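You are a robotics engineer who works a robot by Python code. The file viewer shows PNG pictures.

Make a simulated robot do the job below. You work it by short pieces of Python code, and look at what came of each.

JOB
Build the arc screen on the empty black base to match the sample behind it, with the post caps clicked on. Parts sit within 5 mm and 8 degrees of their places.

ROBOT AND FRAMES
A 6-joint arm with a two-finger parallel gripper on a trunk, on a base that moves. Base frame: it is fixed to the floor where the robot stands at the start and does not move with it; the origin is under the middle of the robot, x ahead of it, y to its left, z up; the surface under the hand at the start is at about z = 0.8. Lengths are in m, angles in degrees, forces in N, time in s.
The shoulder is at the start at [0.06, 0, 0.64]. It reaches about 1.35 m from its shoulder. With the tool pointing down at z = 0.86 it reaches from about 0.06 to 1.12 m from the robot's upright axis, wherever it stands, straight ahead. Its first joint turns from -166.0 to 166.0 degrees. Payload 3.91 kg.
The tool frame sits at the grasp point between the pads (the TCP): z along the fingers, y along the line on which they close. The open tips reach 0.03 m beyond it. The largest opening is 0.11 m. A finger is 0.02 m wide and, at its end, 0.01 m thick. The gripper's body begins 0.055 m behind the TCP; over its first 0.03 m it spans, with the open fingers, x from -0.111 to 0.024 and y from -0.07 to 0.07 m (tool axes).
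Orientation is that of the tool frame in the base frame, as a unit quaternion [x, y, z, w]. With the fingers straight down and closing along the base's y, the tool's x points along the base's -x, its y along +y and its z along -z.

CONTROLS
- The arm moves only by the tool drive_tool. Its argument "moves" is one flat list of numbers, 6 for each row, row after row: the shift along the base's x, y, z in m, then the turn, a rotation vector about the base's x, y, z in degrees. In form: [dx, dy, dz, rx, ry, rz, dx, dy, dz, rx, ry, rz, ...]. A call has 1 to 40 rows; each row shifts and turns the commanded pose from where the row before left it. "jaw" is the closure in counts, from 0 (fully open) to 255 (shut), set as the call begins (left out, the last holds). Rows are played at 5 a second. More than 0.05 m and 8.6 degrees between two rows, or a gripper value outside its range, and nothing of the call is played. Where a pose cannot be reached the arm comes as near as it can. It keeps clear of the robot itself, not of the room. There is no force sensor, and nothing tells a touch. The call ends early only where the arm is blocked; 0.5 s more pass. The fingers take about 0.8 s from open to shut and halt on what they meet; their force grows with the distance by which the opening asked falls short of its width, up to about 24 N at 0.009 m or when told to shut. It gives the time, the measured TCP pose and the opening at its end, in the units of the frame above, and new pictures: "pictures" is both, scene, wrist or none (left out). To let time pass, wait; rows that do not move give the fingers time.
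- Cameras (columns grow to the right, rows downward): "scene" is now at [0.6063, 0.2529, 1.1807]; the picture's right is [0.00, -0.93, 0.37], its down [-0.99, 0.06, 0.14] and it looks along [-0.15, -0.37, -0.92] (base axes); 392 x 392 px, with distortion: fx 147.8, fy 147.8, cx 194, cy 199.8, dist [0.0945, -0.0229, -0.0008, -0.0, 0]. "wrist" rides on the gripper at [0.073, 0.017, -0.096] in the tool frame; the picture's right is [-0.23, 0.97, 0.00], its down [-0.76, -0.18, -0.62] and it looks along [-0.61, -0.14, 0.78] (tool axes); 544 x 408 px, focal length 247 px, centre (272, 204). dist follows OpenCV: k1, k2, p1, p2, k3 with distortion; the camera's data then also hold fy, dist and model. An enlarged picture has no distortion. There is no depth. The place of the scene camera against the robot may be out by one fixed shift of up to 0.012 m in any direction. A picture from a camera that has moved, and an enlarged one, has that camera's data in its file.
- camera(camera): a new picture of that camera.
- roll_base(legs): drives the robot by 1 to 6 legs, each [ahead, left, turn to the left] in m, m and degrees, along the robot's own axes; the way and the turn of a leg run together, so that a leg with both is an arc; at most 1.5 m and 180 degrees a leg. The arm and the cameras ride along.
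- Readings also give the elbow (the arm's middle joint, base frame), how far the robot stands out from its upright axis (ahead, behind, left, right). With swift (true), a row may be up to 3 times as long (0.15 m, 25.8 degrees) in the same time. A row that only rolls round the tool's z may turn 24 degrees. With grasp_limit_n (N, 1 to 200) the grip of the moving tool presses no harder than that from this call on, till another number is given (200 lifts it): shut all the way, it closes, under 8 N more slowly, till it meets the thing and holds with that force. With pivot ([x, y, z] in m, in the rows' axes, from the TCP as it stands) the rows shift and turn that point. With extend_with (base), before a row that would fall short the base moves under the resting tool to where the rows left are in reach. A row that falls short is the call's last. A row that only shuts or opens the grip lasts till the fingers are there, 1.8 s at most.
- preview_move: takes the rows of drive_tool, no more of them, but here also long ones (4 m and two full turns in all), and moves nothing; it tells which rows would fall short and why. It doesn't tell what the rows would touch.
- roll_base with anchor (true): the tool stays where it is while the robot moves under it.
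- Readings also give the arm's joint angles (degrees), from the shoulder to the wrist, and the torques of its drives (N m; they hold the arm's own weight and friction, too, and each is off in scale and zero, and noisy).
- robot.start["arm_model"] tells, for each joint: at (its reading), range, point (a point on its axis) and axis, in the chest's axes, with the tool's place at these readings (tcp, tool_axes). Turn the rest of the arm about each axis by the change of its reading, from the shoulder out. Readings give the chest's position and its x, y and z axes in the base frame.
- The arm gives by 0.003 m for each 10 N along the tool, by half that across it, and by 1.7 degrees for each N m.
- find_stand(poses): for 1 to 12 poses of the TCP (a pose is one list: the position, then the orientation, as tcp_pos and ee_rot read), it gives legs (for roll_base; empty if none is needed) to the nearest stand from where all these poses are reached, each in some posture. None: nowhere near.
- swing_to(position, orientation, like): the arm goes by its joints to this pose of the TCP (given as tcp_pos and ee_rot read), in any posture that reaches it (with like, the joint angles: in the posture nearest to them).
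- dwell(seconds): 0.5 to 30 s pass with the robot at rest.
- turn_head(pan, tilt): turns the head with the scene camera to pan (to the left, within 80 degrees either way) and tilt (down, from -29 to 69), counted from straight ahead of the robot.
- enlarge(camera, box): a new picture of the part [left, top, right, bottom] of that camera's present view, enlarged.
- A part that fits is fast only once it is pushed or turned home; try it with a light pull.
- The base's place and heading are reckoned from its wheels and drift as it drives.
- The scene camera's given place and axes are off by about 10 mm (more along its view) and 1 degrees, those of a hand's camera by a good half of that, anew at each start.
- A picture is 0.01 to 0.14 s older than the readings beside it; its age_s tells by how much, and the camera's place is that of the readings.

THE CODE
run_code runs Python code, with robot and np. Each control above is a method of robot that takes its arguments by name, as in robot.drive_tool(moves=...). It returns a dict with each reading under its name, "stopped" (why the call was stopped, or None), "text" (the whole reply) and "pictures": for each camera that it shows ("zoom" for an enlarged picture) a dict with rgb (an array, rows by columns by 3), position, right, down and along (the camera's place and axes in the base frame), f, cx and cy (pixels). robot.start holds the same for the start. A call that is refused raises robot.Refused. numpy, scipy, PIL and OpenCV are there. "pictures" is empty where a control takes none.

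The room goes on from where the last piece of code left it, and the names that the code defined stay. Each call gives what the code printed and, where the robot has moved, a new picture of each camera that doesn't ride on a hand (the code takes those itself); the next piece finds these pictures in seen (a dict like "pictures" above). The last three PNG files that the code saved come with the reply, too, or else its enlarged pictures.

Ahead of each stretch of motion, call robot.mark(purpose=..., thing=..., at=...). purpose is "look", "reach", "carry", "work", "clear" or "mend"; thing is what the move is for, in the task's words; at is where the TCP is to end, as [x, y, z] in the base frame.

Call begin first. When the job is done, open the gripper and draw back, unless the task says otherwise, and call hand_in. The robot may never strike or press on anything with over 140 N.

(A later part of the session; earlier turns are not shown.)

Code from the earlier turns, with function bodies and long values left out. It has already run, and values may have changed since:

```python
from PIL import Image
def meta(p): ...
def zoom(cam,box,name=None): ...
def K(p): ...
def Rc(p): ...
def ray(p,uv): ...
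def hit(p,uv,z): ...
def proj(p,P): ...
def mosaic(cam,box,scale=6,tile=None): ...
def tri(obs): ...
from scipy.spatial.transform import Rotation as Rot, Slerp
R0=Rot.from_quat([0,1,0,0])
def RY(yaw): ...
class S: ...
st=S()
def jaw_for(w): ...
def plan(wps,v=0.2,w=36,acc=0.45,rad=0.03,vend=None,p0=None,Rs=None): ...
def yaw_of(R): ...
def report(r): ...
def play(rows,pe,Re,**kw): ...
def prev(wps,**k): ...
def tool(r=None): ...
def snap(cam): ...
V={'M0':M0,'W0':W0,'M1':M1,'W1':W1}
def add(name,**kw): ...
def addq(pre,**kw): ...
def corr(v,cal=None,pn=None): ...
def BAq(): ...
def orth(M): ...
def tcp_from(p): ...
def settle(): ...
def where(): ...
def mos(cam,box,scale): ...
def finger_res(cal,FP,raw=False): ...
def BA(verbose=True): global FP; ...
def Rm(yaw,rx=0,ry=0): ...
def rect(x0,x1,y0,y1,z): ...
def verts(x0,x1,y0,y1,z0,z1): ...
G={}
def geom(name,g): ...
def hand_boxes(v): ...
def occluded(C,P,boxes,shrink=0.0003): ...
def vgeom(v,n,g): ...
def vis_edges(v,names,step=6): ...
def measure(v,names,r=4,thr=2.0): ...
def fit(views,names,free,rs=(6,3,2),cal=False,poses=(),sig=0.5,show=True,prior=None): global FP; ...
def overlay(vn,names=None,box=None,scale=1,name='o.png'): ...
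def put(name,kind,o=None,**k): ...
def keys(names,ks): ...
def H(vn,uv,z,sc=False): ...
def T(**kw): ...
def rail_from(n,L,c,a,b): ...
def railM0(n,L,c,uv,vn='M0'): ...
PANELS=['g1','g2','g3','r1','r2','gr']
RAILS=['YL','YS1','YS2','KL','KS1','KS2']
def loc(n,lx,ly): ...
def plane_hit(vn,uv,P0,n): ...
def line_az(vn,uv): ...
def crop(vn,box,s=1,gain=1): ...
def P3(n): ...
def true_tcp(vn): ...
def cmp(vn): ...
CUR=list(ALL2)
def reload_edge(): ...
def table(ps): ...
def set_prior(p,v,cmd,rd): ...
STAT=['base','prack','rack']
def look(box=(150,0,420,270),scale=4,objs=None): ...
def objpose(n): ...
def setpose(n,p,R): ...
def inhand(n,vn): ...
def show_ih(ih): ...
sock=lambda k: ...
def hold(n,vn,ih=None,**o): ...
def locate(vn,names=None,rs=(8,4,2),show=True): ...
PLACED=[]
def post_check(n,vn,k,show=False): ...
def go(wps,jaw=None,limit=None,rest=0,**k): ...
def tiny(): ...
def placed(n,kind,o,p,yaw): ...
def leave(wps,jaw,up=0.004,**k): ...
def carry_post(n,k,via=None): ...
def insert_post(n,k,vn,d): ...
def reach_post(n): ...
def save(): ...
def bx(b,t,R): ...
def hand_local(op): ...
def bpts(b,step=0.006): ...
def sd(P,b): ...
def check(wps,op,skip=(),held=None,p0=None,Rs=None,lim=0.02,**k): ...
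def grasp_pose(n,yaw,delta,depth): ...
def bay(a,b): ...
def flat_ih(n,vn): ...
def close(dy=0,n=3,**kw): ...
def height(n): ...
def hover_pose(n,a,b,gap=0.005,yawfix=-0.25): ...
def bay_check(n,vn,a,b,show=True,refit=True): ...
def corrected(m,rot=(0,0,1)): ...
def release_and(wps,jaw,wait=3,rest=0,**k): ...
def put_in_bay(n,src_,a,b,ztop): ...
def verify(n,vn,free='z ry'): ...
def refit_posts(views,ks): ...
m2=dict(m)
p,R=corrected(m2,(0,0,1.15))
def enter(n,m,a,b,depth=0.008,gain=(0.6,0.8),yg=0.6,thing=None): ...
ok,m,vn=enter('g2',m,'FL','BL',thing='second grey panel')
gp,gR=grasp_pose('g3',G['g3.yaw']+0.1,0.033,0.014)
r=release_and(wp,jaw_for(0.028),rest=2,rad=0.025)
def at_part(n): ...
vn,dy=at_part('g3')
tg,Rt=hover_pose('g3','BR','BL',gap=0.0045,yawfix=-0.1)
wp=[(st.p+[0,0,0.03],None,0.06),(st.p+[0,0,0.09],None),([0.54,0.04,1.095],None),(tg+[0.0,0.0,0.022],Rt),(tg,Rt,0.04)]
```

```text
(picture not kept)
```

```python
G['panel.hg']=60; G['panel.hc']=80
tg,Rt=hover_pose('g3','BR','BL',gap=0.0045,yawfix=-0.15)
robot.mark(purpose='carry',thing='long grey panel',at=[float(tg[0]),float(tg[1]),0.943])
r=close(dy*0.6)
wp=[(st.p+[0,0,0.03],None,0.06),(st.p+[0,0,0.09],None),([0.54,0.04,1.095],None),(tg+[0.0,0.0,0.022],Rt),(tg,Rt,0.04)]
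r=go(wp,rest=3); CUR.remove('g3')
vn=look((0,0,544,300)); m=bay_check('g3',vn,'BR','BL')
fit([vn],['gL','gR'],['gL.z','gR.z'],rs=(6,3,2))
_=overlay(vn,box=[700,0,2176,1000],scale=0.75)
```

```text
t 98.5 tcp [0.6077 0.0858 0.8811] err mm [-0.4 -0.3  1.2] yaw 106.74 rot err [-0.02  0.16  0.28] open 0.0033 stop None
t 102.6 tcp [ 0.4235 -0.0517  1.0739] err mm [-1.1 -0.6  1.1] yaw 102.34 rot err [0.04 0.08 0.22] open 0.0033 stop None
W41 true [ 425.1  -51.2 1073.4] err [ 0.5 -0.1  0.6] yaw 102.26 rot err [-0.05  0.04  0.14] tilt [-0.02  0.05]
W41:147/0.52
BR: x=438.87(0.16) y=-118.01(0.10) yaw=12.69(0.16)
BL: x=396.65(0.35) y=77.73(0.35) yaw=11.87(0.50)
pose 41 [ 1.66  1.34 -1.61] [ 0.074  0.    -0.058]
W41 true [ 425.1  -51.8 1073.1] err [ 0.5 -0.7  0.3] yaw 102.23 rot err [0.1  0.06 0.11] tilt [0.13 0.07]
W41:24/0.49
g3h41: x=418.42(0.13) y=-20.40(0.06) z=1058.16(0.29) yaw=102.13(0.09) rx=0.08(0.07) ry=-0.20(0.09)
in hand mm [-32.06  -0.13  15.03] rot [-0.09 -0.06  0.04]
near [-0.17 -0.5   3.39] far [-0.18 -0.61  4.43]
yaw err -0.03, far end higher by 0.32 deg, top leans left -0.08 deg
W41:16/0.39
gL: z=883.95(0.15)
gR: z=873.69(1.70)
at 103 s; pictures: scene, o.png
```

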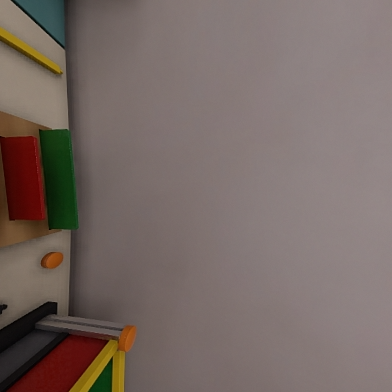

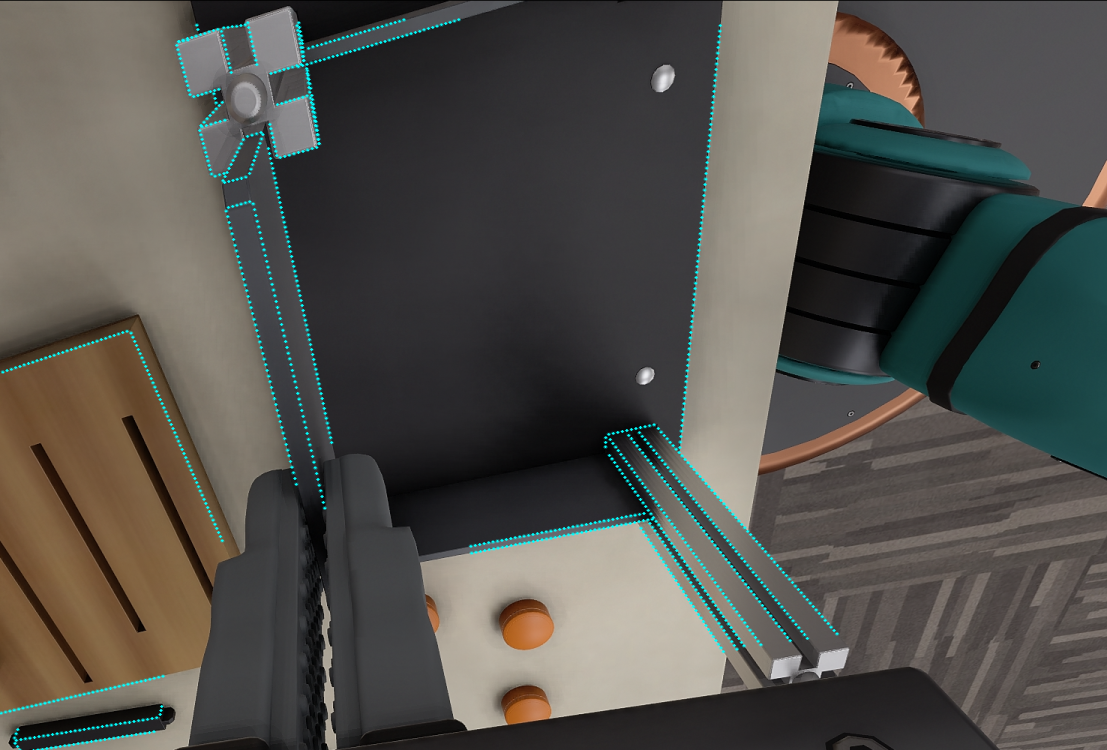

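```python
G['gR.z']=883.8; st.ih=m['ih']
ok,m,vn=enter('g3',m,'BR','BL',thing='long grey panel')
_=overlay(vn,box=[900,0,1200,400],scale=1)
assert ok
wp=[(np.r_[st.p[:2]-m['d'][:2]*0.5,0.942],None)]; check(wp,0.028,lim=0.025)
r=go(wp,v=0.08); print(r['joint torques'])
```

```text
t 103.8 tcp [ 0.4249 -0.052   1.0621] err mm [ 0.7 -1.   1.2] yaw 102.34 rot err [0.04 0.08 0.22] open 0.0033 stop None
[0.07, -2.47, -0.22, -25.39, -0.23, -0.09, 0.24]
W42 true [ 424.5  -51.8 1061.3] err [ 0.3 -0.7  0.4] yaw 102.18 rot err [ 0.15 -0.    0.07] tilt [0.18 0.  ]
W42 true [ 424.5  -51.8 1061.3] err [ 0.3 -0.7  0.4] yaw 102.18 rot err [ 0.15 -0.    0.07] tilt [0.18 0.  ]
in hand mm [-32.06  -0.15  15.03] rot [-0.1  -0.06  0.04]
near [ 0.01  0.07 -8.49] far [ 0.01 -0.2  -7.33]
yaw err -0.08, far end higher by 0.35 deg, top leans left -0.01 deg
slip mm 0.02 deg 0.01 OK
6 rows; head/BL 12.5@5, wcam/BR 18.0@5
t 106.2 tcp [ 0.4241 -0.0517  0.9417] err mm [-0.1 -0.6 -0.3] yaw 102.34 rot err [-0.03 -0.01  0.22] open 0.0033 stop None
[-0.43, -2.02, -0.15, -25.53, -0.24, 0.11, 0.19]
at 106 s; pictures: scene, o.png
```

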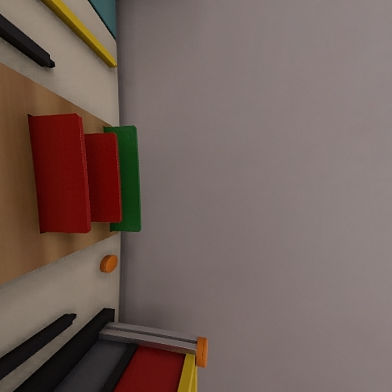

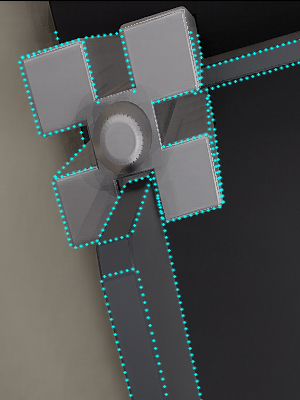

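```python
put_in_bay('gB','g3','BR','BL',883.8)
G.update({'rail.hk':13.6,'rail.hy':13.6})
gp,gR=grasp_pose('KS2',G['KS2.yaw']-0.2,0.010,0.0115); print(gp)
wp=[(np.r_[st.p[:2],1.058],None,0.15),([0.40,0.14,1.062],RY(62)),(np.r_[gp[:2]-[0,0.02],0.97],RY(32)),(np.r_[gp[:2],0.89],gR),(gp,gR,0.08)]
check(wp,0.036,lim=0.02,rad=0.025)
robot.mark(purpose='reach',thing='short black rail',at=list(map(float,gp)))
r=release_and(wp,jaw_for(0.036),rest=2,rad=0.025)
vn,dy=at_part('KS2')
_=overlay(vn,box=[500,100,1700,1100],scale=0.9)
```

```text
[0.3788 0.3203 0.8315]
22 rows; tip/table 2.5@21, tip/KS2 11.2@20, head/BL 16.1@0
t 111.9 tcp [0.3781 0.3198 0.8317] err mm [-0.7 -0.5  0.2] yaw 26.49 rot err [-0.14  0.09 -0.13] open 0.0355 stop None
W43:16/0.23

pose 43 [ 0.85 -1.51 -1.33] [-0.046  0.048  0.165]
W43 true [378.4 321.1 831.5] err [-0.4  0.8  0. ] yaw 26.76 rot err [-0.08  0.04  0.15] tilt [-0.08  0.04]
W43:7/0.49
KS2: x=387.82(0.05) y=324.69(0.06) yaw=26.64(0.11)
in hand mm [-10.    -1.04  18.52] rot [-0.12 -0.07  0.05]
at 112 s; pictures: scene, o.png
```

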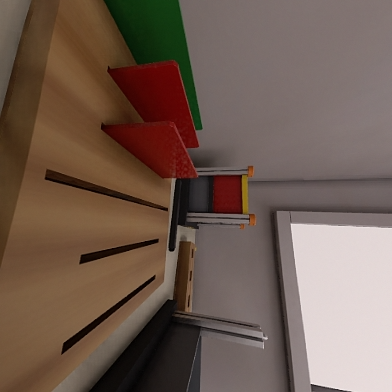

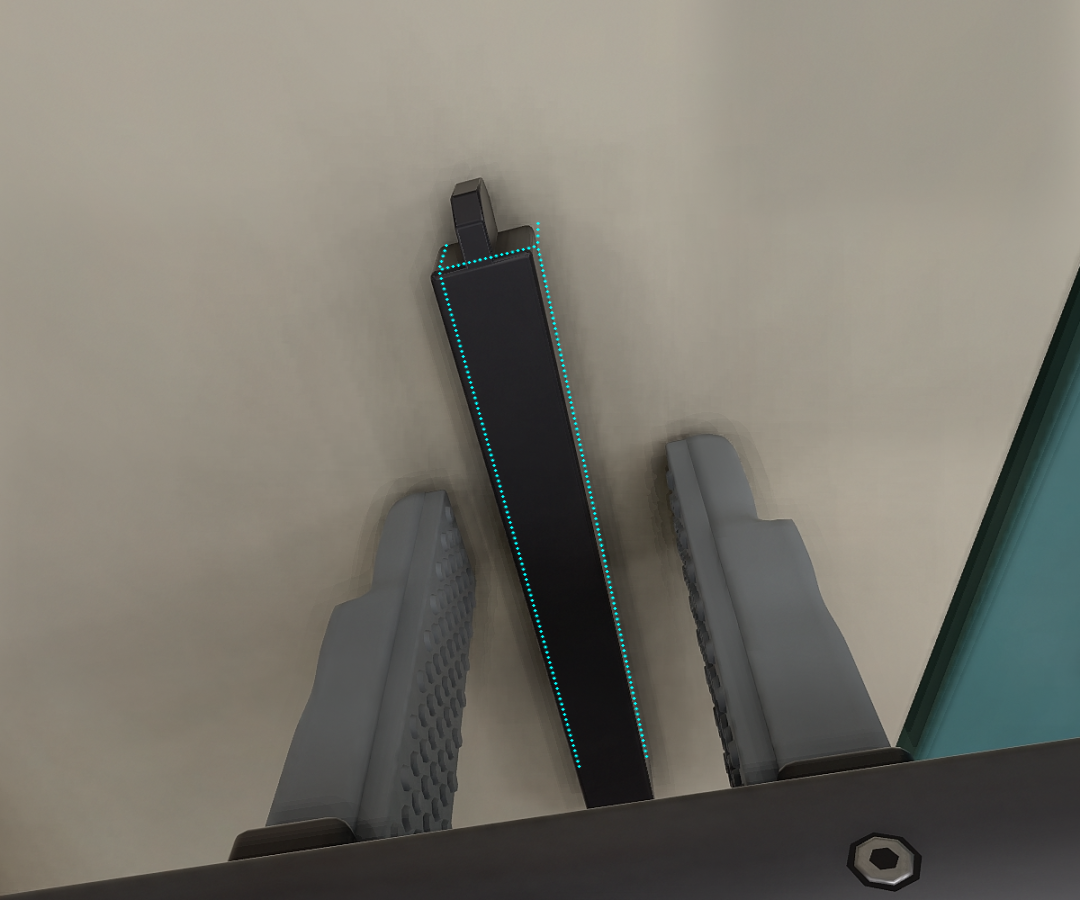

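```python
G.update({'rail.wk':13.7,'rail.wy':13.7,'rail.hk':13.7,'rail.hy':13.7,'rail.tt':4,'rail.tl':7.4,'rail.S':113.1,'rail.L':173.1})
def shift_obj(n,vn,dx,dy):
    t,R=true_tcp(vn); d=R.apply([dx,dy,0]); G[n+'.x']+=d[0]; G[n+'.y']+=d[1]
shift_obj('KS2',vn,-0.6,-0.9)
fit([vn],['KS2'],keys(['KS2'],'x y yaw'),rs=(5,3,2)); st.ih,dy=flat_ih('KS2',vn)
o1=overlay(vn,box=[900,250,1200,550],scale=1.5,name=None)
ARM=np.array([-0.0003,-0.0006,0.0012])
tg,Rt=hover_pose('KS2','FL','BL',gap=0.0045,yawfix=-0.1); print(tg,yaw_of(Rt))
wp=[(st.p+[0,0,0.02],None,0.08),(st.p+[0,0,0.06],None),([0.345,0.17,1.05],RY(16)),(tg+[0.0,0.0,0.022],Rt),(tg,Rt,0.04)]
check(wp,0.014,held=('KS2',st.ih),skip=['rack'],lim=0.025)
Image.fromarray(o1).save('o.png')
```

```text
W43:12/0.42
KS2: x=388.64(0.14) y=324.16(0.08) yaw=26.91(0.09)
in hand mm [-10.49  -1.89  18.52] rot [ 0.15 -0.07  0.05]
[0.3184 0.0609 1.0301] 12.46099297458759
16 rows; held/BL 1.6@15, held/FL 2.5@15, held/table 3.5@0, tip/table 5.8@0
at 112 s; pictures: o.png
```

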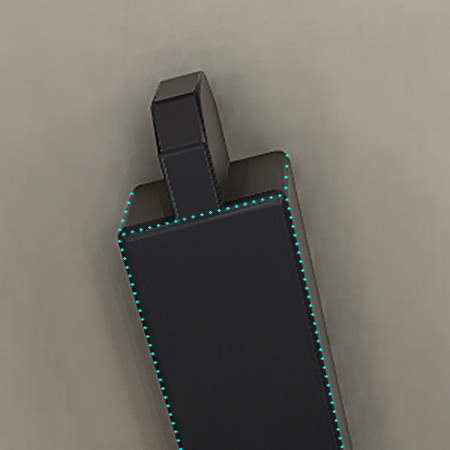

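```python
src=open('edge.py').read().replace("        B+=[(-L-tl,L+tl,-tt,tt,-H+1,-1)]","""        tc=g['rail.tc']
        if o.get('tongue',1):
            for sx in(1,-1):
                X1,X2=sx*(L+tl-tc),sx*(L+tl)
                for sy in(1,-1): E+=[((sx*L,sy*tt,0),(X1,sy*tt,0)),((X1,sy*tt,0),(X2,sy*tt,-tc)),((X2,sy*tt,-tc),(X2,sy*tt,-H+tc))]
                E+=[((X1,-tt,0),(X1,tt,0)),((X2,-tt,-tc),(X2,tt,-tc)),((X2,-tt,-H+tc),(X2,tt,-H+tc))]
        B+=[(-L-tl,L+tl,-tt,tt,-H+tc,-tc),(-L-tl+tc,L+tl-tc,-tt,tt,-H,0)]""")
open('edge.py','w').write(src); reload_edge(); G['rail.tc']=3.0
fit([vn],['KS2'],['rail.tl','rail.tc','rail.tt','rail.wk']+keys(['KS2'],'x y yaw'),rs=(5,3,2)); st.ih,dy=flat_ih('KS2',vn)
o1=overlay(vn,box=[960,270,1130,440],scale=3,name=None)
tg,Rt=hover_pose('KS2','FL','BL',gap=0.0045,yawfix=-0.1)
robot.mark(purpose='carry',thing='short black rail',at=[float(tg[0]),float(tg[1]),0.942])
r=close(dy*0.8)
wp=[(st.p+[0,0,0.02],None,0.08),(st.p+[0,0,0.06],None),([0.345,0.17,1.05],RY(16)),(tg+[0.0,0.0,0.022],Rt),(tg,Rt,0.04)]
r=go(wp,rest=3); CUR.remove('KS2')
vn=look((0,0,544,300)); m=bay_check('KS2',vn,'FL','BL')
fit([vn],['gB'],['gB.z'],rs=(6,3,2))
o2=overlay(vn,box=[930,100,1185,440],scale=1.5,name=None); Image.fromarray(np.hstack([o1,o2])).save('o.png')
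```

```text
W43:32/0.41
rail: tl=8.10(0.06) tc=3.15(0.07) tt=3.90(0.06) wk=13.82(0.07)
KS2: x=388.67(0.05) y=324.19(0.04) yaw=26.97(0.05)
in hand mm [-10.54  -1.88  18.52] rot [ 0.21 -0.07  0.05]
t 112.6 tcp [0.3782 0.3194 0.8329] err mm [-1.3  0.4  1.4] yaw 26.49 rot err [-0.14  0.09 -0.13] open 0.0129 stop None
t 117.2 tcp [0.3176 0.0604 1.0321] err mm [-0.7 -0.5  2. ] yaw 12.74 rot err [0.12 0.06 0.28] open 0.0129 stop None
W44 true [ 318.3   60.8 1031.4] err [-0.  -0.1  1.3] yaw 12.61 rot err [0.1  0.1  0.15] tilt [0.08 0.16]
W44:199/0.75
FL: x=259.27(0.07) y=47.15(0.10) yaw=12.55(0.09)
BL: x=396.66(0.35) y=77.50(0.17) yaw=11.95(0.49)
pose 44 [0.79 0.05 0.27] [-0.037 -0.07  -0.031]
W44 true [ 317.6   60.7 1031.1] err [-0.8 -0.2  1. ] yaw 12.68 rot err [ 0.07 -0.08  0.22] tilt [ 0.05 -0.01]
W44:34/0.55
KS2h44: x=327.87(0.07) y=63.05(0.07) z=1012.69(0.26) yaw=12.68(0.07) rx=0.27(0.28) ry=0.47(0.26)
in hand mm [-10.56   0.01  18.46] rot [-0.    0.49  0.22]
near [-0.05  0.53  4.72] far [-0.05  0.99  4.1 ]
yaw err 0.21, far end higher by -0.28 deg, top leans left -0.27 deg
W44:8/0.52
gB: z=884.07(0.16)
at 117 s; pictures: scene, o.png
```

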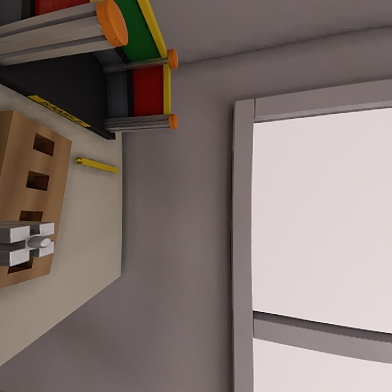

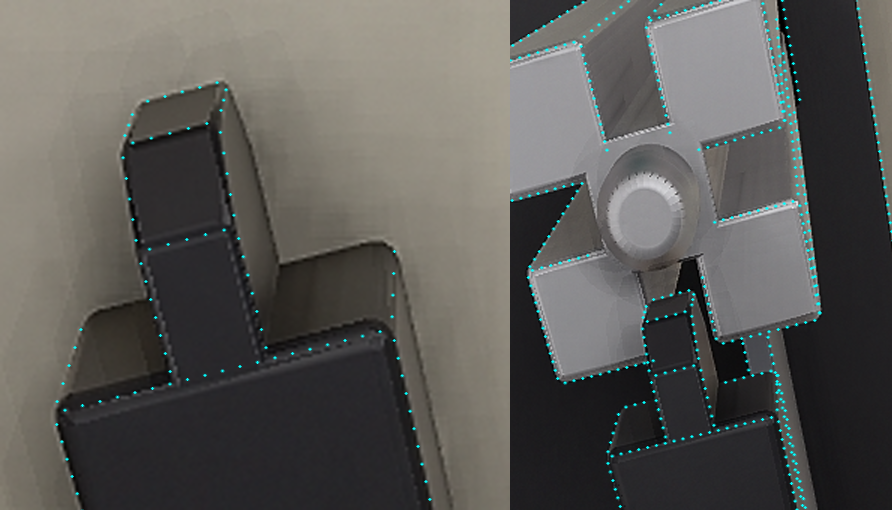

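```python
BEST={'BL':(396.6,77.85,12.2),'BR':(439.1,-117.55,12.57),'FR':(303.07,-147.39,12.45),'FL':(259.8,47.4,12.5)}
def reset_posts():
    for k,(x,y,w) in BEST.items(): G[k+'.x'],G[k+'.y'],G[k+'.yaw']=x,y,w
G['gB.z']=883.8; G['rail.tl']=7.9
reset_posts(); m=bay_check('KS2',vn,'FL','BL',show=False); st.ih=m['ih']
m['d']=m['d']-m['Rb'][:,0]*0.0004
ok,m,vn=enter('KS2',m,'FL','BL',thing='short black rail')
_=overlay(vn,box=[900,100,1200,500],scale=1)
assert ok
wp=[(np.r_[st.p[:2]-m['d'][:2]*0.5,0.941],None)]; check(wp,0.03,lim=0.025)
r=go(wp,v=0.07); print(r['joint torques'])
```

```text
W44 true [ 318.1   61.  1031.4] err [-0.2  0.1  1.3] yaw 12.66 rot err [0.05 0.07 0.2 ] tilt [0.04 0.14]
W44 true [ 317.7   61.2 1031.2] err [-0.6  0.3  1.1] yaw 12.68 rot err [ 0.02 -0.03  0.22] tilt [0.   0.04]
in hand mm [-10.43   0.05  18.29] rot [0.06 0.15 0.21]
near [0.01 0.53 4.62] far [0.01 1.1  4.64]
yaw err 0.25, far end higher by 0.01 deg, top leans left -0.22 deg
t 118.5 tcp [0.3182 0.0596 1.0182] err mm [-0.5 -0.7  0.7] yaw 12.74 rot err [0.12 0.06 0.44] open 0.0129 stop None
[-0.07, 5.96, 0.09, -24.75, -0.43, -0.39, 0.25]
W45 true [ 318.3   60.5 1018.5] err [-0.4  0.2  1. ] yaw 12.66 rot err [ 0.06 -0.03  0.36] tilt [0.04 0.03]
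W45 true [ 318.3   60.5 1018.5] err [-0.4  0.2  1. ] yaw 12.66 rot err [ 0.06 -0.03  0.36] tilt [0.04 0.03]
in hand mm [-10.39   0.07  18.09] rot [ 0.09 -0.02  0.51]
near [ 0.48 -0.1  -8.1 ] far [ 0.48  0.52 -7.68]
yaw err 0.28, far end higher by 0.19 deg, top leans left -0.56 deg
slip mm 0.21 deg 0.35 OK
5 rows; head/BL 11.3@4, wcam/FL 17.1@4, palm/FL 24.7@4
t 120.3 tcp [0.3173 0.0606 0.942 ] err mm [-1.2  0.4  1. ] yaw 12.74 rot err [ 0.02 -0.07  0.44] open 0.0129 stop None
[-0.43, 5.61, -0.08, -25.14, -0.26, -0.33, 0.15]
at 120 s; pictures: scene, o.png
```

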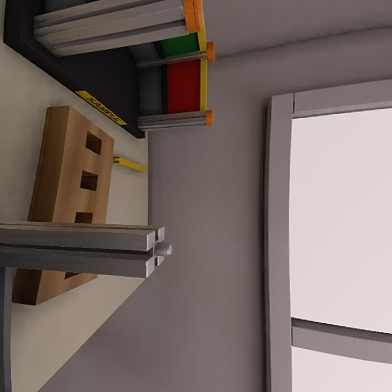

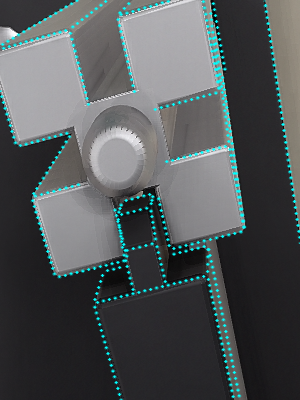

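```python
put_in_bay('kL','KS2','FL','BL',897.7)
gp,gR=grasp_pose('KS1',G['KS1.yaw'],0.010,0.0118); gp+=[0.0006,-0.0008,0]; print(gp)
wp=[(np.r_[st.p[:2],1.058],None,0.15),([0.41,0.15,1.058],gR),(np.r_[gp[:2]-[0.015,0.01],0.95],gR),(np.r_[gp[:2],0.89],gR),(gp,gR,0.08)]
check(wp,0.036,lim=0.02,rad=0.025)
robot.mark(purpose='reach',thing='second short black rail',at=list(map(float,gp)))
r=release_and(wp,jaw_for(0.036),rest=2,rad=0.025)
def at_part(n,box=(0,0,544,300)):
    vn=look(box); locate(vn,[m for m in CUR if m in STAT+PANELS+RAILS+PLACED and m!=n] or None,show=False)
    fit([vn],[n],keys([n],'x y yaw'),rs=(14,8,4,2),prior={n+'.x':(G[n+'.x'],2),n+'.y':(G[n+'.y'],2)})
    st.ih,dy=flat_ih(n,vn); return vn,dy
vn,dy=at_part('KS1')
_=overlay(vn,box=[300,150,1500,1100],scale=0.7)
```

```text
[0.5768 0.2711 0.8318]
20 rows; tip/table 2.8@19, tip/KS1 10.2@18, fin/rack 14.3@19, head/BL 14.9@0, tip/rack 18.3@18, tip/kL 19.9@0
t 126.4 tcp [0.5752 0.2703 0.8327] err mm [-1.6 -0.8  0.9] yaw 12.74 rot err [0.  0.  0.5] open 0.0361 stop None
W46 true [576.4 271.9 832.4] err [-0.4  0.7  0.5] yaw 12.55 rot err [0.02 0.01 0.31] tilt [0.02 0.01]
W46:32/0.47
KS1: x=585.69(0.03) y=274.04(0.05) yaw=12.04(0.05)
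in hand mm [-9.51  0.11 18.73] rot [-0.51 -0.   -0.02]
at 126 s; pictures: scene, o.png
```

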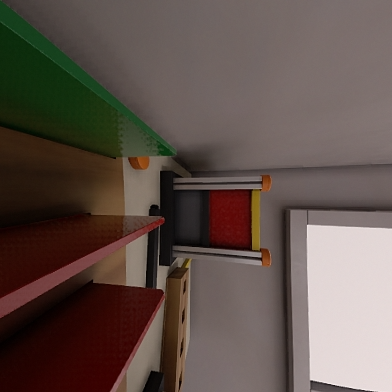

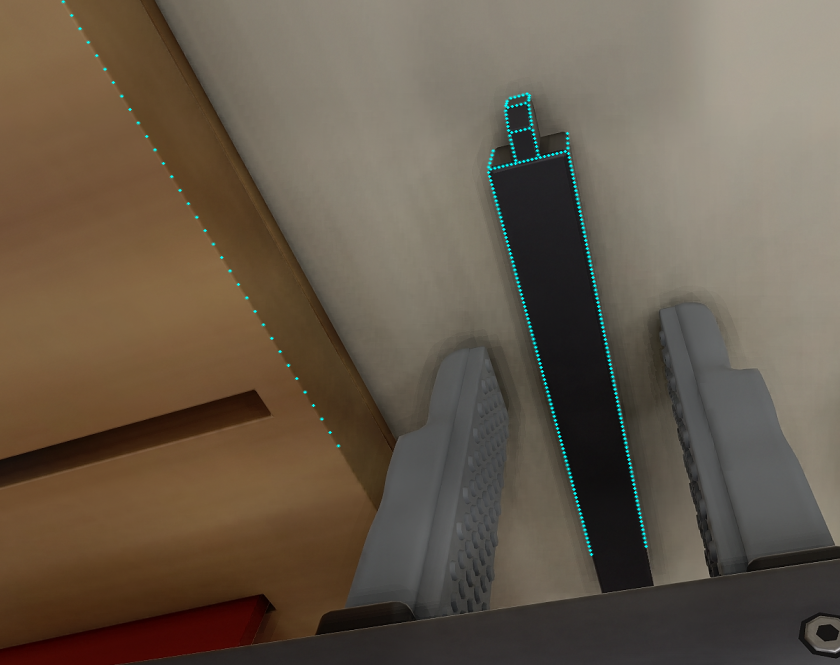

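```python
reset_posts(); ARM=np.array([-0.0006,-0.0003,0.001])
tg,Rt=hover_pose('KS1','FR','BR',gap=0.0045,yawfix=-0.1)
wp=[(st.p+[0,0,0.02],None,0.08),(st.p+[0,0,0.08],None),([0.50,0.15,1.052],None),(tg+[0.0,0.0,0.024],Rt),(tg,Rt,0.04)]
check(wp,0.014,held=('KS1',st.ih),lim=0.02)
robot.mark(purpose='carry',thing='second short black rail',at=[float(tg[0]),float(tg[1]),0.942])
r=close(dy*0.8)
r=go(wp,rest=3); CUR.remove('KS1')
vn=look((0,0,544,300)); m=bay_check('KS1',vn,'FR','BR')
fit([vn],['kL'],['kL.z'],rs=(6,3,2))
_=overlay(vn,box=[800,0,2176,950],scale=0.75)
```

```text
21 rows; held/BR 0.5@20, held/FR 1.8@20, held/table 3.8@0, tip/table 6.2@0
t 127.6 tcp [0.575  0.2707 0.8327] err mm [-1.8 -0.5  0.9] yaw 12.17 rot err [-0.02  0.23 -0.07] open 0.0129 stop None
t 132.9 tcp [ 0.3598 -0.1345  1.0322] err mm [-2.6 -0.3  1.5] yaw 12.17 rot err [-0.02  0.22 -0.1 ] open 0.0129 stop None
W47 true [ 362.  -133.7 1031.5] err [-0.4  0.5  0.8] yaw 12.11 rot err [-0.09  0.22 -0.16] tilt [-0.09  0.23]
W47:156/0.53
FR: x=303.00(0.08) y=-147.11(0.09) yaw=12.75(0.09)
BR: x=439.10(0.35) y=-117.54(0.14) yaw=12.57(0.49)
pose 47 [ 0.87 -0.89 -0.5 ] [-0.123 -0.02  -0.06 ]
W47 true [ 361.8 -133.4 1031.6] err [-0.6  0.7  0.9] yaw 12.08 rot err [-0.12  0.17 -0.19] tilt [-0.12  0.18]
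W47:32/0.35
KS1h47: x=371.19(0.06) y=-131.36(0.06) z=1012.86(0.26) yaw=12.06(0.07) rx=0.29(0.37) ry=0.05(0.25)
in hand mm [-9.66  0.08 18.71] rot [-0.02 -0.14  0.37]
near [0.33 1.15 4.41] far [0.33 0.8  4.36]
yaw err -0.16, far end higher by -0.02 deg, top leans left -0.29 deg
W47:10/1.11
kL: z=897.91(0.09)
at 133 s; pictures: scene, o.png
```

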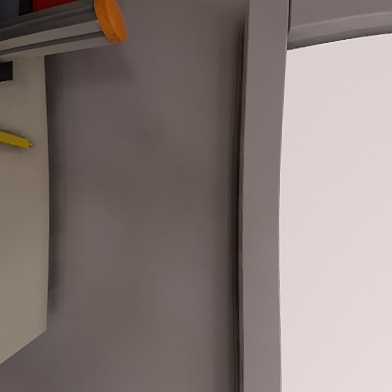

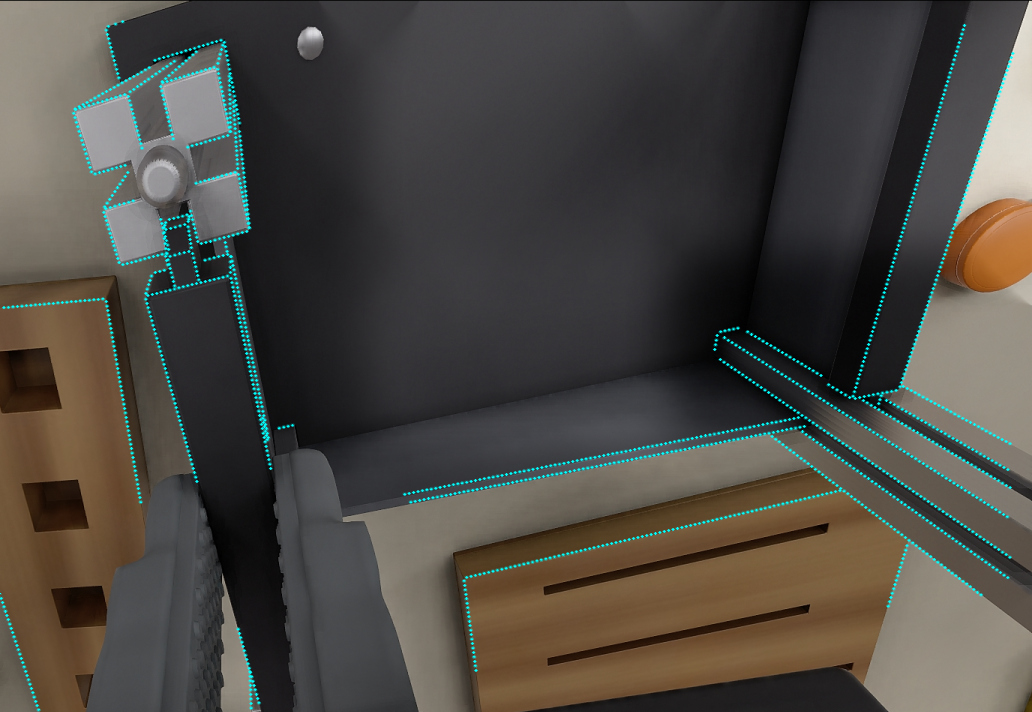

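```python
G['kL.z']=897.7
def align_and_enter(n,m,a,b,thing,bias=0.0):
    st.ih=m['ih']
    for i in range(3):
        lat=np.abs(m['out'][:,1]).max()*1000; lon=abs(m['out'][0,0]*1000-bias)
        if lat<0.8 and lon<1.2: break
        m2=dict(m); m2['d']=m['Rb']@((m['Rb'].T@m['d']-[bias/1000,0,0])*[0.65,0.85,1]); p,R=corrected(m2,(0,0,(1.15 if abs(m['dyaw'])>0.2 else 0)))
        r=go([(p-[0,0,max(0,m['out'][:,2].min()-0.002)],R)],v=0.012,rest=1)
        vn=look((0,0,544,300)); m=bay_check(n,vn,a,b,show=False,refit=False)
    else: raise RuntimeError('not aligned')
    m['d']=m['d']-m['Rb'][:,0]*bias/1000
    return enter(n,m,a,b,thing=thing)
ok,m,vn=align_and_enter('KS1',m,'FR','BR','second short black rail',0.4)
_=overlay(vn,box=[900,100,1200,500],scale=1)
assert ok
wp=[(np.r_[st.p[:2]-(m['d']-m['Rb'][:,0]*0.0004)[:2]*0.5,0.941],None)]
r=go(wp,v=0.07); print(r['joint torques'])
```

```text
t 133.6 tcp [ 0.3618 -0.135   1.0302] err mm [-0.8 -0.   1.9] yaw 12.17 rot err [-0.02  0.22 -0.1 ] open 0.0129 stop None
W48 true [ 363.  -133.6 1029.3] err [0.4 1.3 1. ] yaw 12.09 rot err [-0.07  0.21 -0.18] tilt [-0.07  0.21]
W48 true [ 363.  -133.6 1029.3] err [0.4 1.3 1. ] yaw 12.09 rot err [-0.07  0.21 -0.18] tilt [-0.07  0.21]
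in hand mm [-9.66  0.07 18.71] rot [-0.03 -0.03  0.13]
near [1.35 0.65 2.29] far [1.35 0.3  1.93]
yaw err -0.16, far end higher by -0.16 deg, top leans left -0.10 deg
t 134.8 tcp [ 0.3621 -0.1349  1.0198] err mm [-0.   0.6  1.6] yaw 12.17 rot err [-0.02  0.22 -0.19] open 0.0129 stop None
[0.55, 0.73, -0.03, -25.2, -0.29, -0.34, 0.22]
W49 true [ 362.4 -134.2 1019.3] err [0.3 1.2 1.1] yaw 12.10 rot err [-0.09  0.2  -0.26] tilt [-0.09  0.2 ]
W49 true [ 362.4 -134.2 1019.3] err [0.3 1.2 1.1] yaw 12.10 rot err [-0.09  0.2  -0.26] tilt [-0.09  0.2 ]
in hand mm [-9.69  0.06 18.72] rot [-0.02 -0.14  0.15]
near [ 0.73  0.17 -7.86] far [ 0.73 -0.14 -7.98]
yaw err -0.14, far end higher by -0.05 deg, top leans left -0.10 deg
slip mm 0.04 deg 0.22 OK
t 136.5 tcp [ 0.3607 -0.1353  0.9435] err mm [-1.3  0.2  2.5] yaw 12.17 rot err [-0.02  0.22 -0.19] open 0.0129 stop None
[0.29, 0.66, 0.2, -25.22, -0.33, -0.35, 0.19]
at 136 s; pictures: scene, o.png
```

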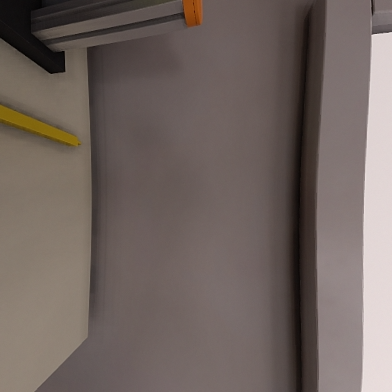

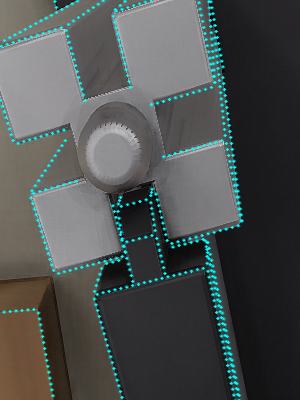

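```python
put_in_bay('kR','KS1','FR','BR',897.7); save()
yk=G['KL.yaw']; ax=Rm(yk)[:,0]; lean=Rot.from_rotvec(-8*ax,degrees=True); gR=lean*RY(yk)
tipc=P3('KL')-0.052*ax; tipc[2]=0.8040
gp=tipc-gR.apply([0,0,0.03])+lean.apply([0,0,1])*0+Rm(yk)[:,1]*(-0.003*np.tan(np.radians(8))); print(gp)
pre=gp-gR.apply([0,0,0.22])+[-0.02,0,0.0]; pre[2]=1.058; print(pre)
st.head='+'; check([(gp-gR.apply([0,0,0.10]),gR),(gp,gR)],0.028,p0=pre,Rs=gR,lim=0.03); st.head='-'
wp=[(np.r_[st.p[:2],1.058],None,0.15),(pre,gR)]
check(wp,0.03,lim=0.03,rad=0.02)
robot.mark(purpose='reach',thing='long black rail',at=list(map(float,gp)))
r=release_and(wp,jaw_for(0.03),rad=0.02)
r=robot.turn_head(pan=79,tilt=0); st.last=r; report(r); print(r['stands out'],r['head pan, tilt'],r.get('cut short')); st.head='+'
vn=look((0,0,544,300)); locate(vn); _=overlay(vn,['KL','sFL','sb','syL','rack'],box=[100,100,1900,1150],scale=0.55)
```

```text
[ 0.6074 -0.0763  0.8337]
[ 0.5822 -0.0461  1.058 ]
9 rows; tip/table 1.5@8, tip/KL 6.3@7, body/sFL 12.5@8, palm/sFL 19.6@8, fin/KL 21.3@8, body/scFL 21.4@7, tip/sb 23.6@8, fin/sb 25.7@8, wrist/scFL 28.4@8
13 rows; head/BR 14.3@0, tip/kR 17.9@0, wcam/FR 20.2@0, palm/FR 24.7@0, tip/BR 24.7@6, body/FR 27.4@0
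t 140.5 tcp [ 0.5813 -0.0464  1.0597] err mm [-0.9 -0.3  1.7] yaw 9.77 rot err [ 0.3  -0.1   0.07] open 0.0301 stop None
t 143.3 tcp [ 0.5816 -0.0467  1.0595] err mm [-0.6 -0.6  1.5] yaw 9.77 rot err [ 0.3  -0.1   0.07] open 0.0301 stop None
[0.7, 0.305, 0.305, 0.305] [79.0, -0.1] None
W50:112/0.49

pose 50 [1.73 2.07 0.01] [-0.134 -0.052 -0.011]
W50 true [ 582.2  -45.8 1057.9] err [-0.   0.3 -0.1] yaw 9.82 rot err [ 0.24 -0.05  0.12] tilt [-7.64 -1.41]
at 143 s; pictures: scene, o.png
```

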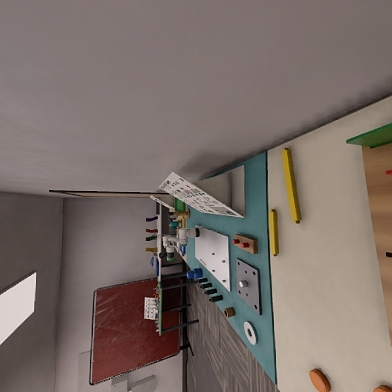

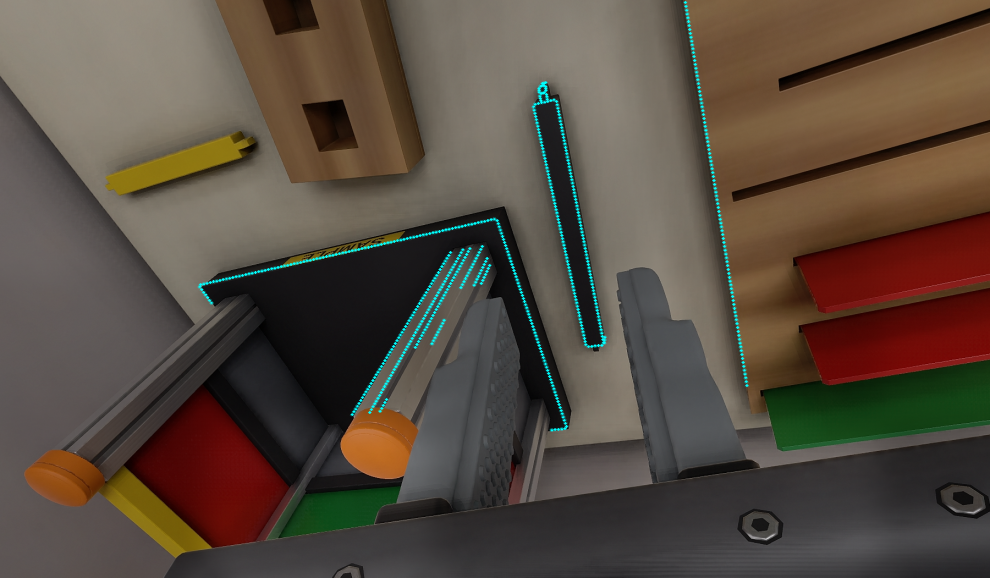

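```python
gp2=gp+[0.0003,-0.0003,0.0002]
r=go([(gp2-gR.apply([0,0,0.11]),gR,0.15),(gp2,gR,0.07)],rest=2); print(r['joint torques'])
vn=look((0,0,544,300)); locate(vn); fit([vn],['KL'],keys(['KL'],'x y yaw'),rs=(8,4,2),prior={'KL.x':(G['KL.x'],1),'KL.y':(G['KL.y'],1)}); show_ih(inhand('KL',vn))
_=overlay(vn,box=[300,100,1700,1100],scale=0.7)
```

```text
t 146.6 tcp [ 0.6063 -0.0762  0.8348] err mm [-1.4  0.4  0.9] yaw 10.01 rot err [-0.17 -0.    0.29] open 0.0301 stop None
[-0.31, -17.72, 0.02, -23.73, -0.39, -0.34, 0.27]
W51:41/0.32

pose 51 [1.39 0.98 0.29] [-0.123  0.023  0.121]
W51 true [607.4 -75.8 834.6] err [-0.3  0.8  0.7] yaw 9.86 rot err [-0.16  0.04  0.13] tilt [-8.04 -1.33]
W51:33/0.54
KL: x=659.28(0.04) y=-71.17(0.09) yaw=9.73(0.06)
in hand mm [-51.94  -1.29  21.66] rot [-0.12 -0.05  8.15]
at 147 s; pictures: scene, o.png
```

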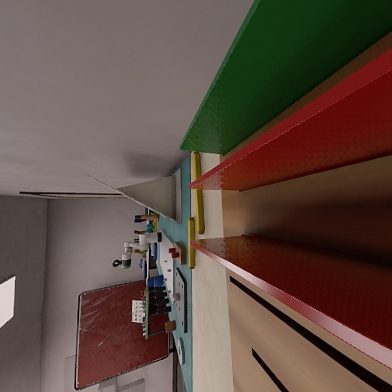

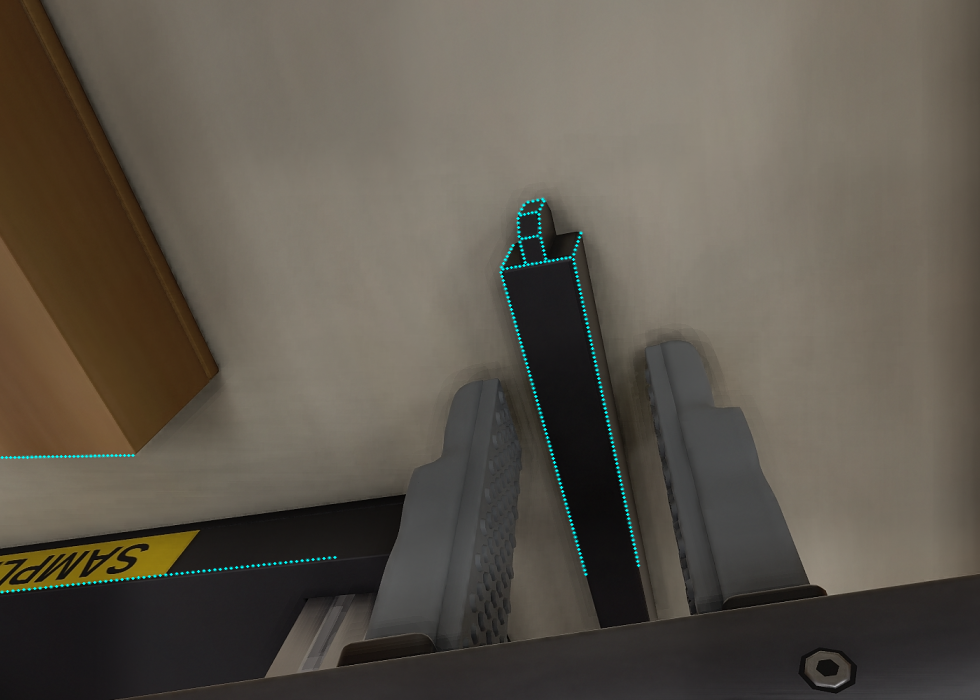

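```python
ih=inhand('KL',vn); e=(R0*ih[1]).as_euler('ZYX',degrees=True)
st.ih=(np.array([ih[0][0],0.0,ih[0][2]-0.0013-0.0009]),R0.inv()*Rot.from_euler('ZYX',[0.0,0.0,0.0],degrees=True))
reset_posts(); ARM=np.array([0.0,-0.0003,0.0008])
tg,Rt=hover_pose('KL','BR','BL',gap=0.005,yawfix=0.0); print(tg)
robot.mark(purpose='carry',thing='long black rail',at=[float(tg[0]),float(tg[1]),0.946])
sh=st.R.apply([0,-0.0003,0.0013]); r=play(np.r_[[np.r_[sh,0,0,0]],np.zeros((3,6))],st.p+sh,st.R,jaw=255)
p1=st.p-st.R.apply([0,0,0.03])
r=go([(p1,None)],v=0.06)
vn=look((150,0,420,300)); locate(vn,[m for m in CUR if m in STAT+PANELS+RAILS+PLACED+['sb'] and m!='KL'],show=False); V[vn]['objs'].remove('KL'); h=hold('KL',vn)
pr={h+'.'+k:(G[h+'.'+k],s) for k,s in zip('x y z yaw rx ry'.split(),(0.7,0.5,0.7,0.5,3,2))}
fit([vn],[h],keys([h],'x y z yaw rx ry'),rs=(8,4,2),prior=pr); show_ih(inhand(h,vn))
_=overlay(vn,[h],box=[300,250,800,1100],scale=0.8)
```

```text
[ 0.4289 -0.0703  1.0319]
t 147.5 tcp [ 0.6062 -0.077   0.8344] err mm [-1.6  0.   1.7] yaw 10.01 rot err [-0.17 -0.    0.29] open 0.0129 stop None
t 148.7 tcp [ 0.6054 -0.0725  0.8628] err mm [-1.6  0.4  0.4] yaw 10.01 rot err [-0.18  0.11  0.28] open 0.0129 stop None
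W52 true [606.1 -72.8 862.1] err [-1.   0.1 -0.2] yaw 9.82 rot err [-0.05  0.11  0.09] tilt [-7.93 -1.26]
W52:30/0.46
KLh52: x=657.94(0.16) y=-66.43(0.15) z=843.35(0.48) yaw=9.89(0.11) rx=-8.06(0.46) ry=-0.31(0.34)
in hand mm [-52.23   0.11  18.87] rot [ 0.02 -0.43 -0.03]
at 149 s; pictures: scene, o.png
```

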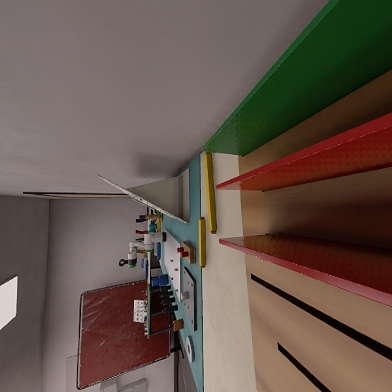

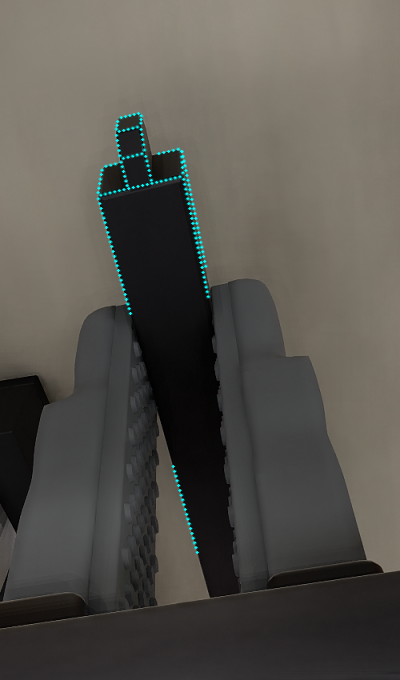

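```python
st.ih=(np.array([-0.0521,0.00005,0.0191]),R0.inv()*Rot.from_euler('ZYX',[0.0,-0.15,0.0],degrees=True))
tg,Rt=hover_pose('KL','BR','BL',gap=0.006,yawfix=0.0)
wp=[(st.p-st.R.apply([0,0,0.11]),None),([0.57,-0.052,1.058],RY(35)),(tg+[0.0,0.0,0.024],Rt),(tg,Rt,0.04)]
check(wp,0.014,held=('KL',st.ih),lim=0.02)
r=go(wp,rest=3); CUR.remove('KL')
vn=look((0,0,544,300)); m=bay_check('KL',vn,'BR','BL')
_=overlay(vn,box=[800,0,2176,1050],scale=0.75)
```

```text
21 rows; held/BL 1.2@20, held/BR 1.8@20, body/sFL 16.2@0
t 153.7 tcp [ 0.4274 -0.072   1.0351] err mm [-1.6 -1.6  2.4] yaw 102.34 rot err [-0.05  0.34  0.07] open 0.0129 stop None
W53 true [ 428.2  -69.4 1033.8] err [-0.8  1.   1.1] yaw 102.34 rot err [0.05 0.36 0.06] tilt [-0.09  0.32]
W53:140/0.60
BR: x=438.92(0.11) y=-117.71(0.06) yaw=12.53(0.14)
BL: x=396.60(0.35) y=77.85(0.35) yaw=12.20(0.50)
pose 53 [ 0.21  0.32 -0.03] [ 0.037 -0.021  0.048]
W53 true [ 428.   -69.4 1033.7] err [-0.9  1.   1. ] yaw 102.33 rot err [0.06 0.32 0.06] tilt [-0.09  0.29]
W53:29/0.68
KLh53: x=416.74(0.10) y=-18.51(0.11) z=1014.62(0.27) yaw=102.30(0.08) rx=0.42(0.37) ry=-0.01(0.25)
in hand mm [-52.15   0.08  19.01] rot [-0.03 -0.03  0.12]
near [1.61 0.62 6.17] far [1.61 0.95 6.58]
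yaw err 0.10, far end higher by 0.13 deg, top leans left -0.42 deg
at 154 s; pictures: scene, o.png
```

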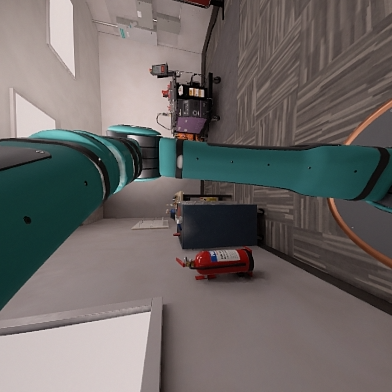

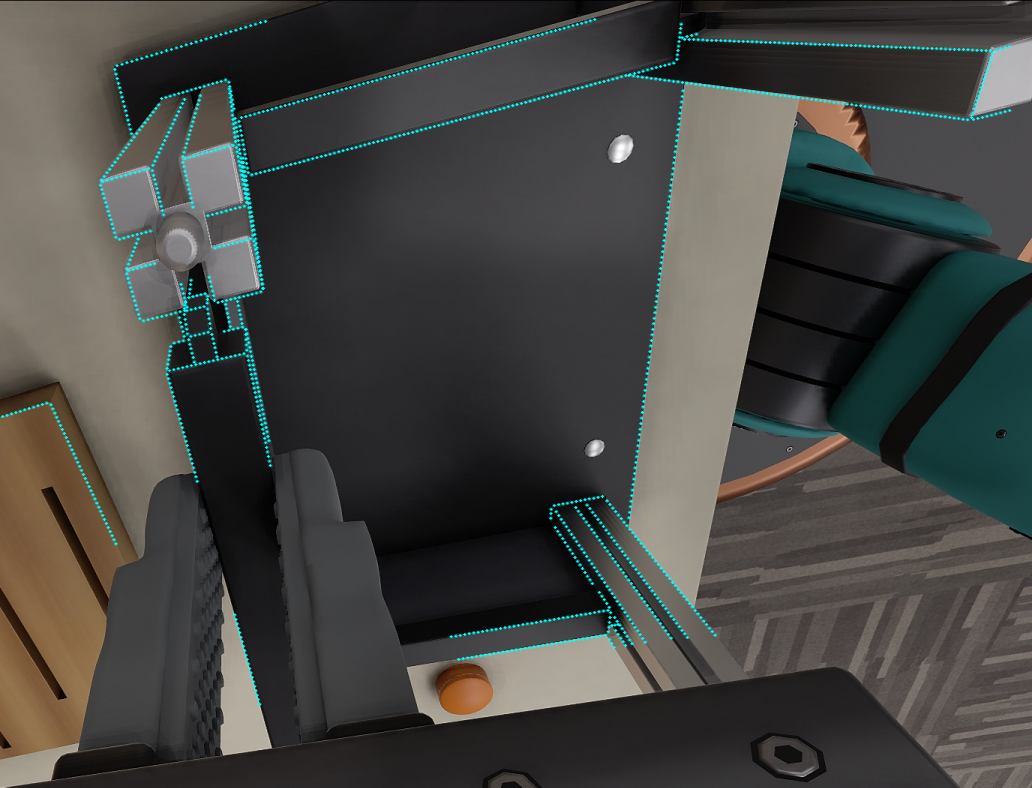

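```python
def align_and_enter(n,m,a,b,thing,bias=0.0,gap=0.002,depth=0.008):
    st.ih=m['ih']
    for i in range(3):
        lat=np.abs(m['out'][:,1]).max()*1000; lon=abs(m['out'][0,0]*1000-bias)
        if lat<0.75 and lon<1.1: break
        m2=dict(m); m2['d']=m['Rb']@((m['Rb'].T@m['d']-[bias/1000,0,0])*[0.7,0.85,1]); p,R=corrected(m2,(0,0,(1.15 if abs(m['dyaw'])>0.17 else 0)))
        r=go([(p-[0,0,max(0,m['out'][:,2].min()-gap)],R)],v=0.012,rest=1)
        vn=look((0,0,544,300)); m=bay_check(n,vn,a,b,show=False,refit=False)
    else: raise RuntimeError('not aligned')
    m['d']=m['d']-m['Rb'][:,0]*bias/1000
    return enter(n,m,a,b,thing=thing,depth=depth)
ok,m,vn=align_and_enter('KL',m,'BR','BL','long black rail',0.3,gap=0.003,depth=0.009)
_=overlay(vn,box=[900,150,1300,1050],scale=0.8)
```

```text
t 154.7 tcp [ 0.4266 -0.071   1.0313] err mm [-3.2  0.2  1.8] yaw 102.34 rot err [-0.05  0.34  0.07] open 0.0129 stop None
W54 true [ 429.3  -70.2 1030.2] err [-0.5  1.   0.7] yaw 102.29 rot err [0.11 0.34 0.02] tilt [-0.04  0.3 ]
W54 true [ 429.3  -70.2 1030.2] err [-0.5  1.   0.7] yaw 102.29 rot err [0.11 0.34 0.02] tilt [-0.04  0.3 ]
in hand mm [-52.09   0.14  18.93] rot [0.02 0.02 0.14]
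near [ 0.57 -0.42  2.84] far [ 0.57 -0.03  3.25]
yaw err 0.12, far end higher by 0.13 deg, top leans left -0.44 deg
t 155.8 tcp [ 0.4289 -0.0722  1.0188] err mm [-0.8 -0.8  1.3] yaw 102.34 rot err [-0.05  0.34  0.07] open 0.0129 stop None
[0.0, -2.6, 0.19, -25.03, -0.24, -0.05, 0.19]
W55 true [ 429.2  -70.5 1018.1] err [-0.5  0.9  0.6] yaw 102.29 rot err [0.17 0.43 0.02] tilt [0.02 0.4 ]
W55 true [ 429.2  -70.5 1018.1] err [-0.5  0.9  0.6] yaw 102.29 rot err [0.17 0.43 0.02] tilt [0.02 0.4 ]
in hand mm [-52.18   0.09  18.99] rot [-0.01 -0.15  0.16]
near [ 0.48 -0.19 -9.65] far [ 0.48  0.09 -8.45]
yaw err 0.08, far end higher by 0.37 deg, top leans left -0.55 deg
slip mm 0.05 deg 0.12 OK
at 156 s; pictures: scene, o.png
```

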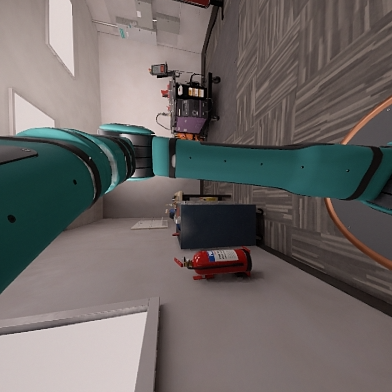

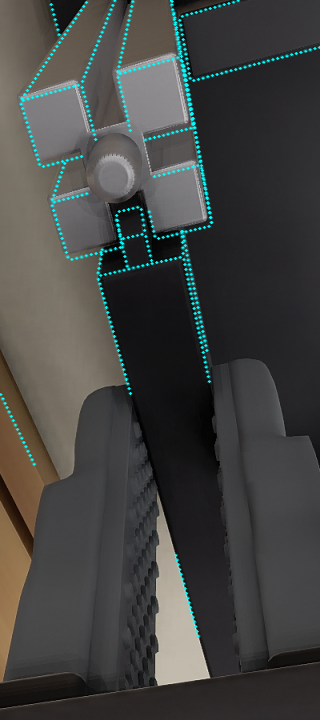

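```python
wp=[(np.r_[st.p[:2]-(m['d']-m['Rb'][:,0]*0.0003)[:2]*0.5,0.942],None)]; check(wp,0.03,lim=0.025)
r=go(wp,v=0.07); print(r['joint torques']); assert abs(r['tcp_pos'][2]-0.942)<0.0035
put_in_bay('kB','KL','BR','BL',897.7); save()
gp,gR=grasp_pose('r1',G['r1.yaw']-0.15,0.012,0.022); gp+=[-0.0002,-0.0005,0]
wp=[(np.r_[st.p[:2],1.058],None,0.15),([0.54,0.03,1.05],gR),(np.r_[gp[:2]-[0.005,0.005],0.975],gR),(np.r_[gp[:2],0.935],gR),(gp,gR,0.1)]
check(wp,0.03,lim=0.02,rad=0.025)
robot.mark(purpose='reach',thing='first red panel',at=list(map(float,gp)))
r=release_and(wp,jaw_for(0.03),rest=2,rad=0.025)
vn,dy=at_part('r1')
_=overlay(vn,box=[300,100,1700,1100],scale=0.6)
```

```text
5 rows; palm/BR 11.8@4, body/BR 17.0@4, wcam/BR 18.2@4, head/BL 21.4@4, fin/BR 24.6@4
t 157.5 tcp [ 0.4289 -0.0708  0.9429] err mm [-0.8  0.6  0.9] yaw 102.34 rot err [-0.05  0.34  0.07] open 0.0129 stop None
[0.0, -2.77, 0.2, -25.11, -0.15, -0.07, 0.2]
17 rows; tip/r1 12.4@16, palm/BR 13.0@0, fin/r1 14.9@16, tip/kB 19.2@0, body/BR 20.0@0
t 162.2 tcp [0.6512 0.12   0.8943] err mm [-1.  -0.6  2.4] yaw 106.51 rot err [-0.16 -0.02  0.2 ] open 0.03 stop None
W56 true [651.7 120.4 892. ] err [-0.4 -0.2  0.1] yaw 106.44 rot err [-0.18 -0.05  0.13] tilt [-0.18 -0.05]
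W56:19/0.87
r1: x=649.34(0.04) y=131.35(0.12) yaw=106.49(0.05)
in hand mm [-11.21  -0.79   8.08] rot [ 0.05 -0.19 -0.54]
at 162 s; pictures: scene, o.png
```

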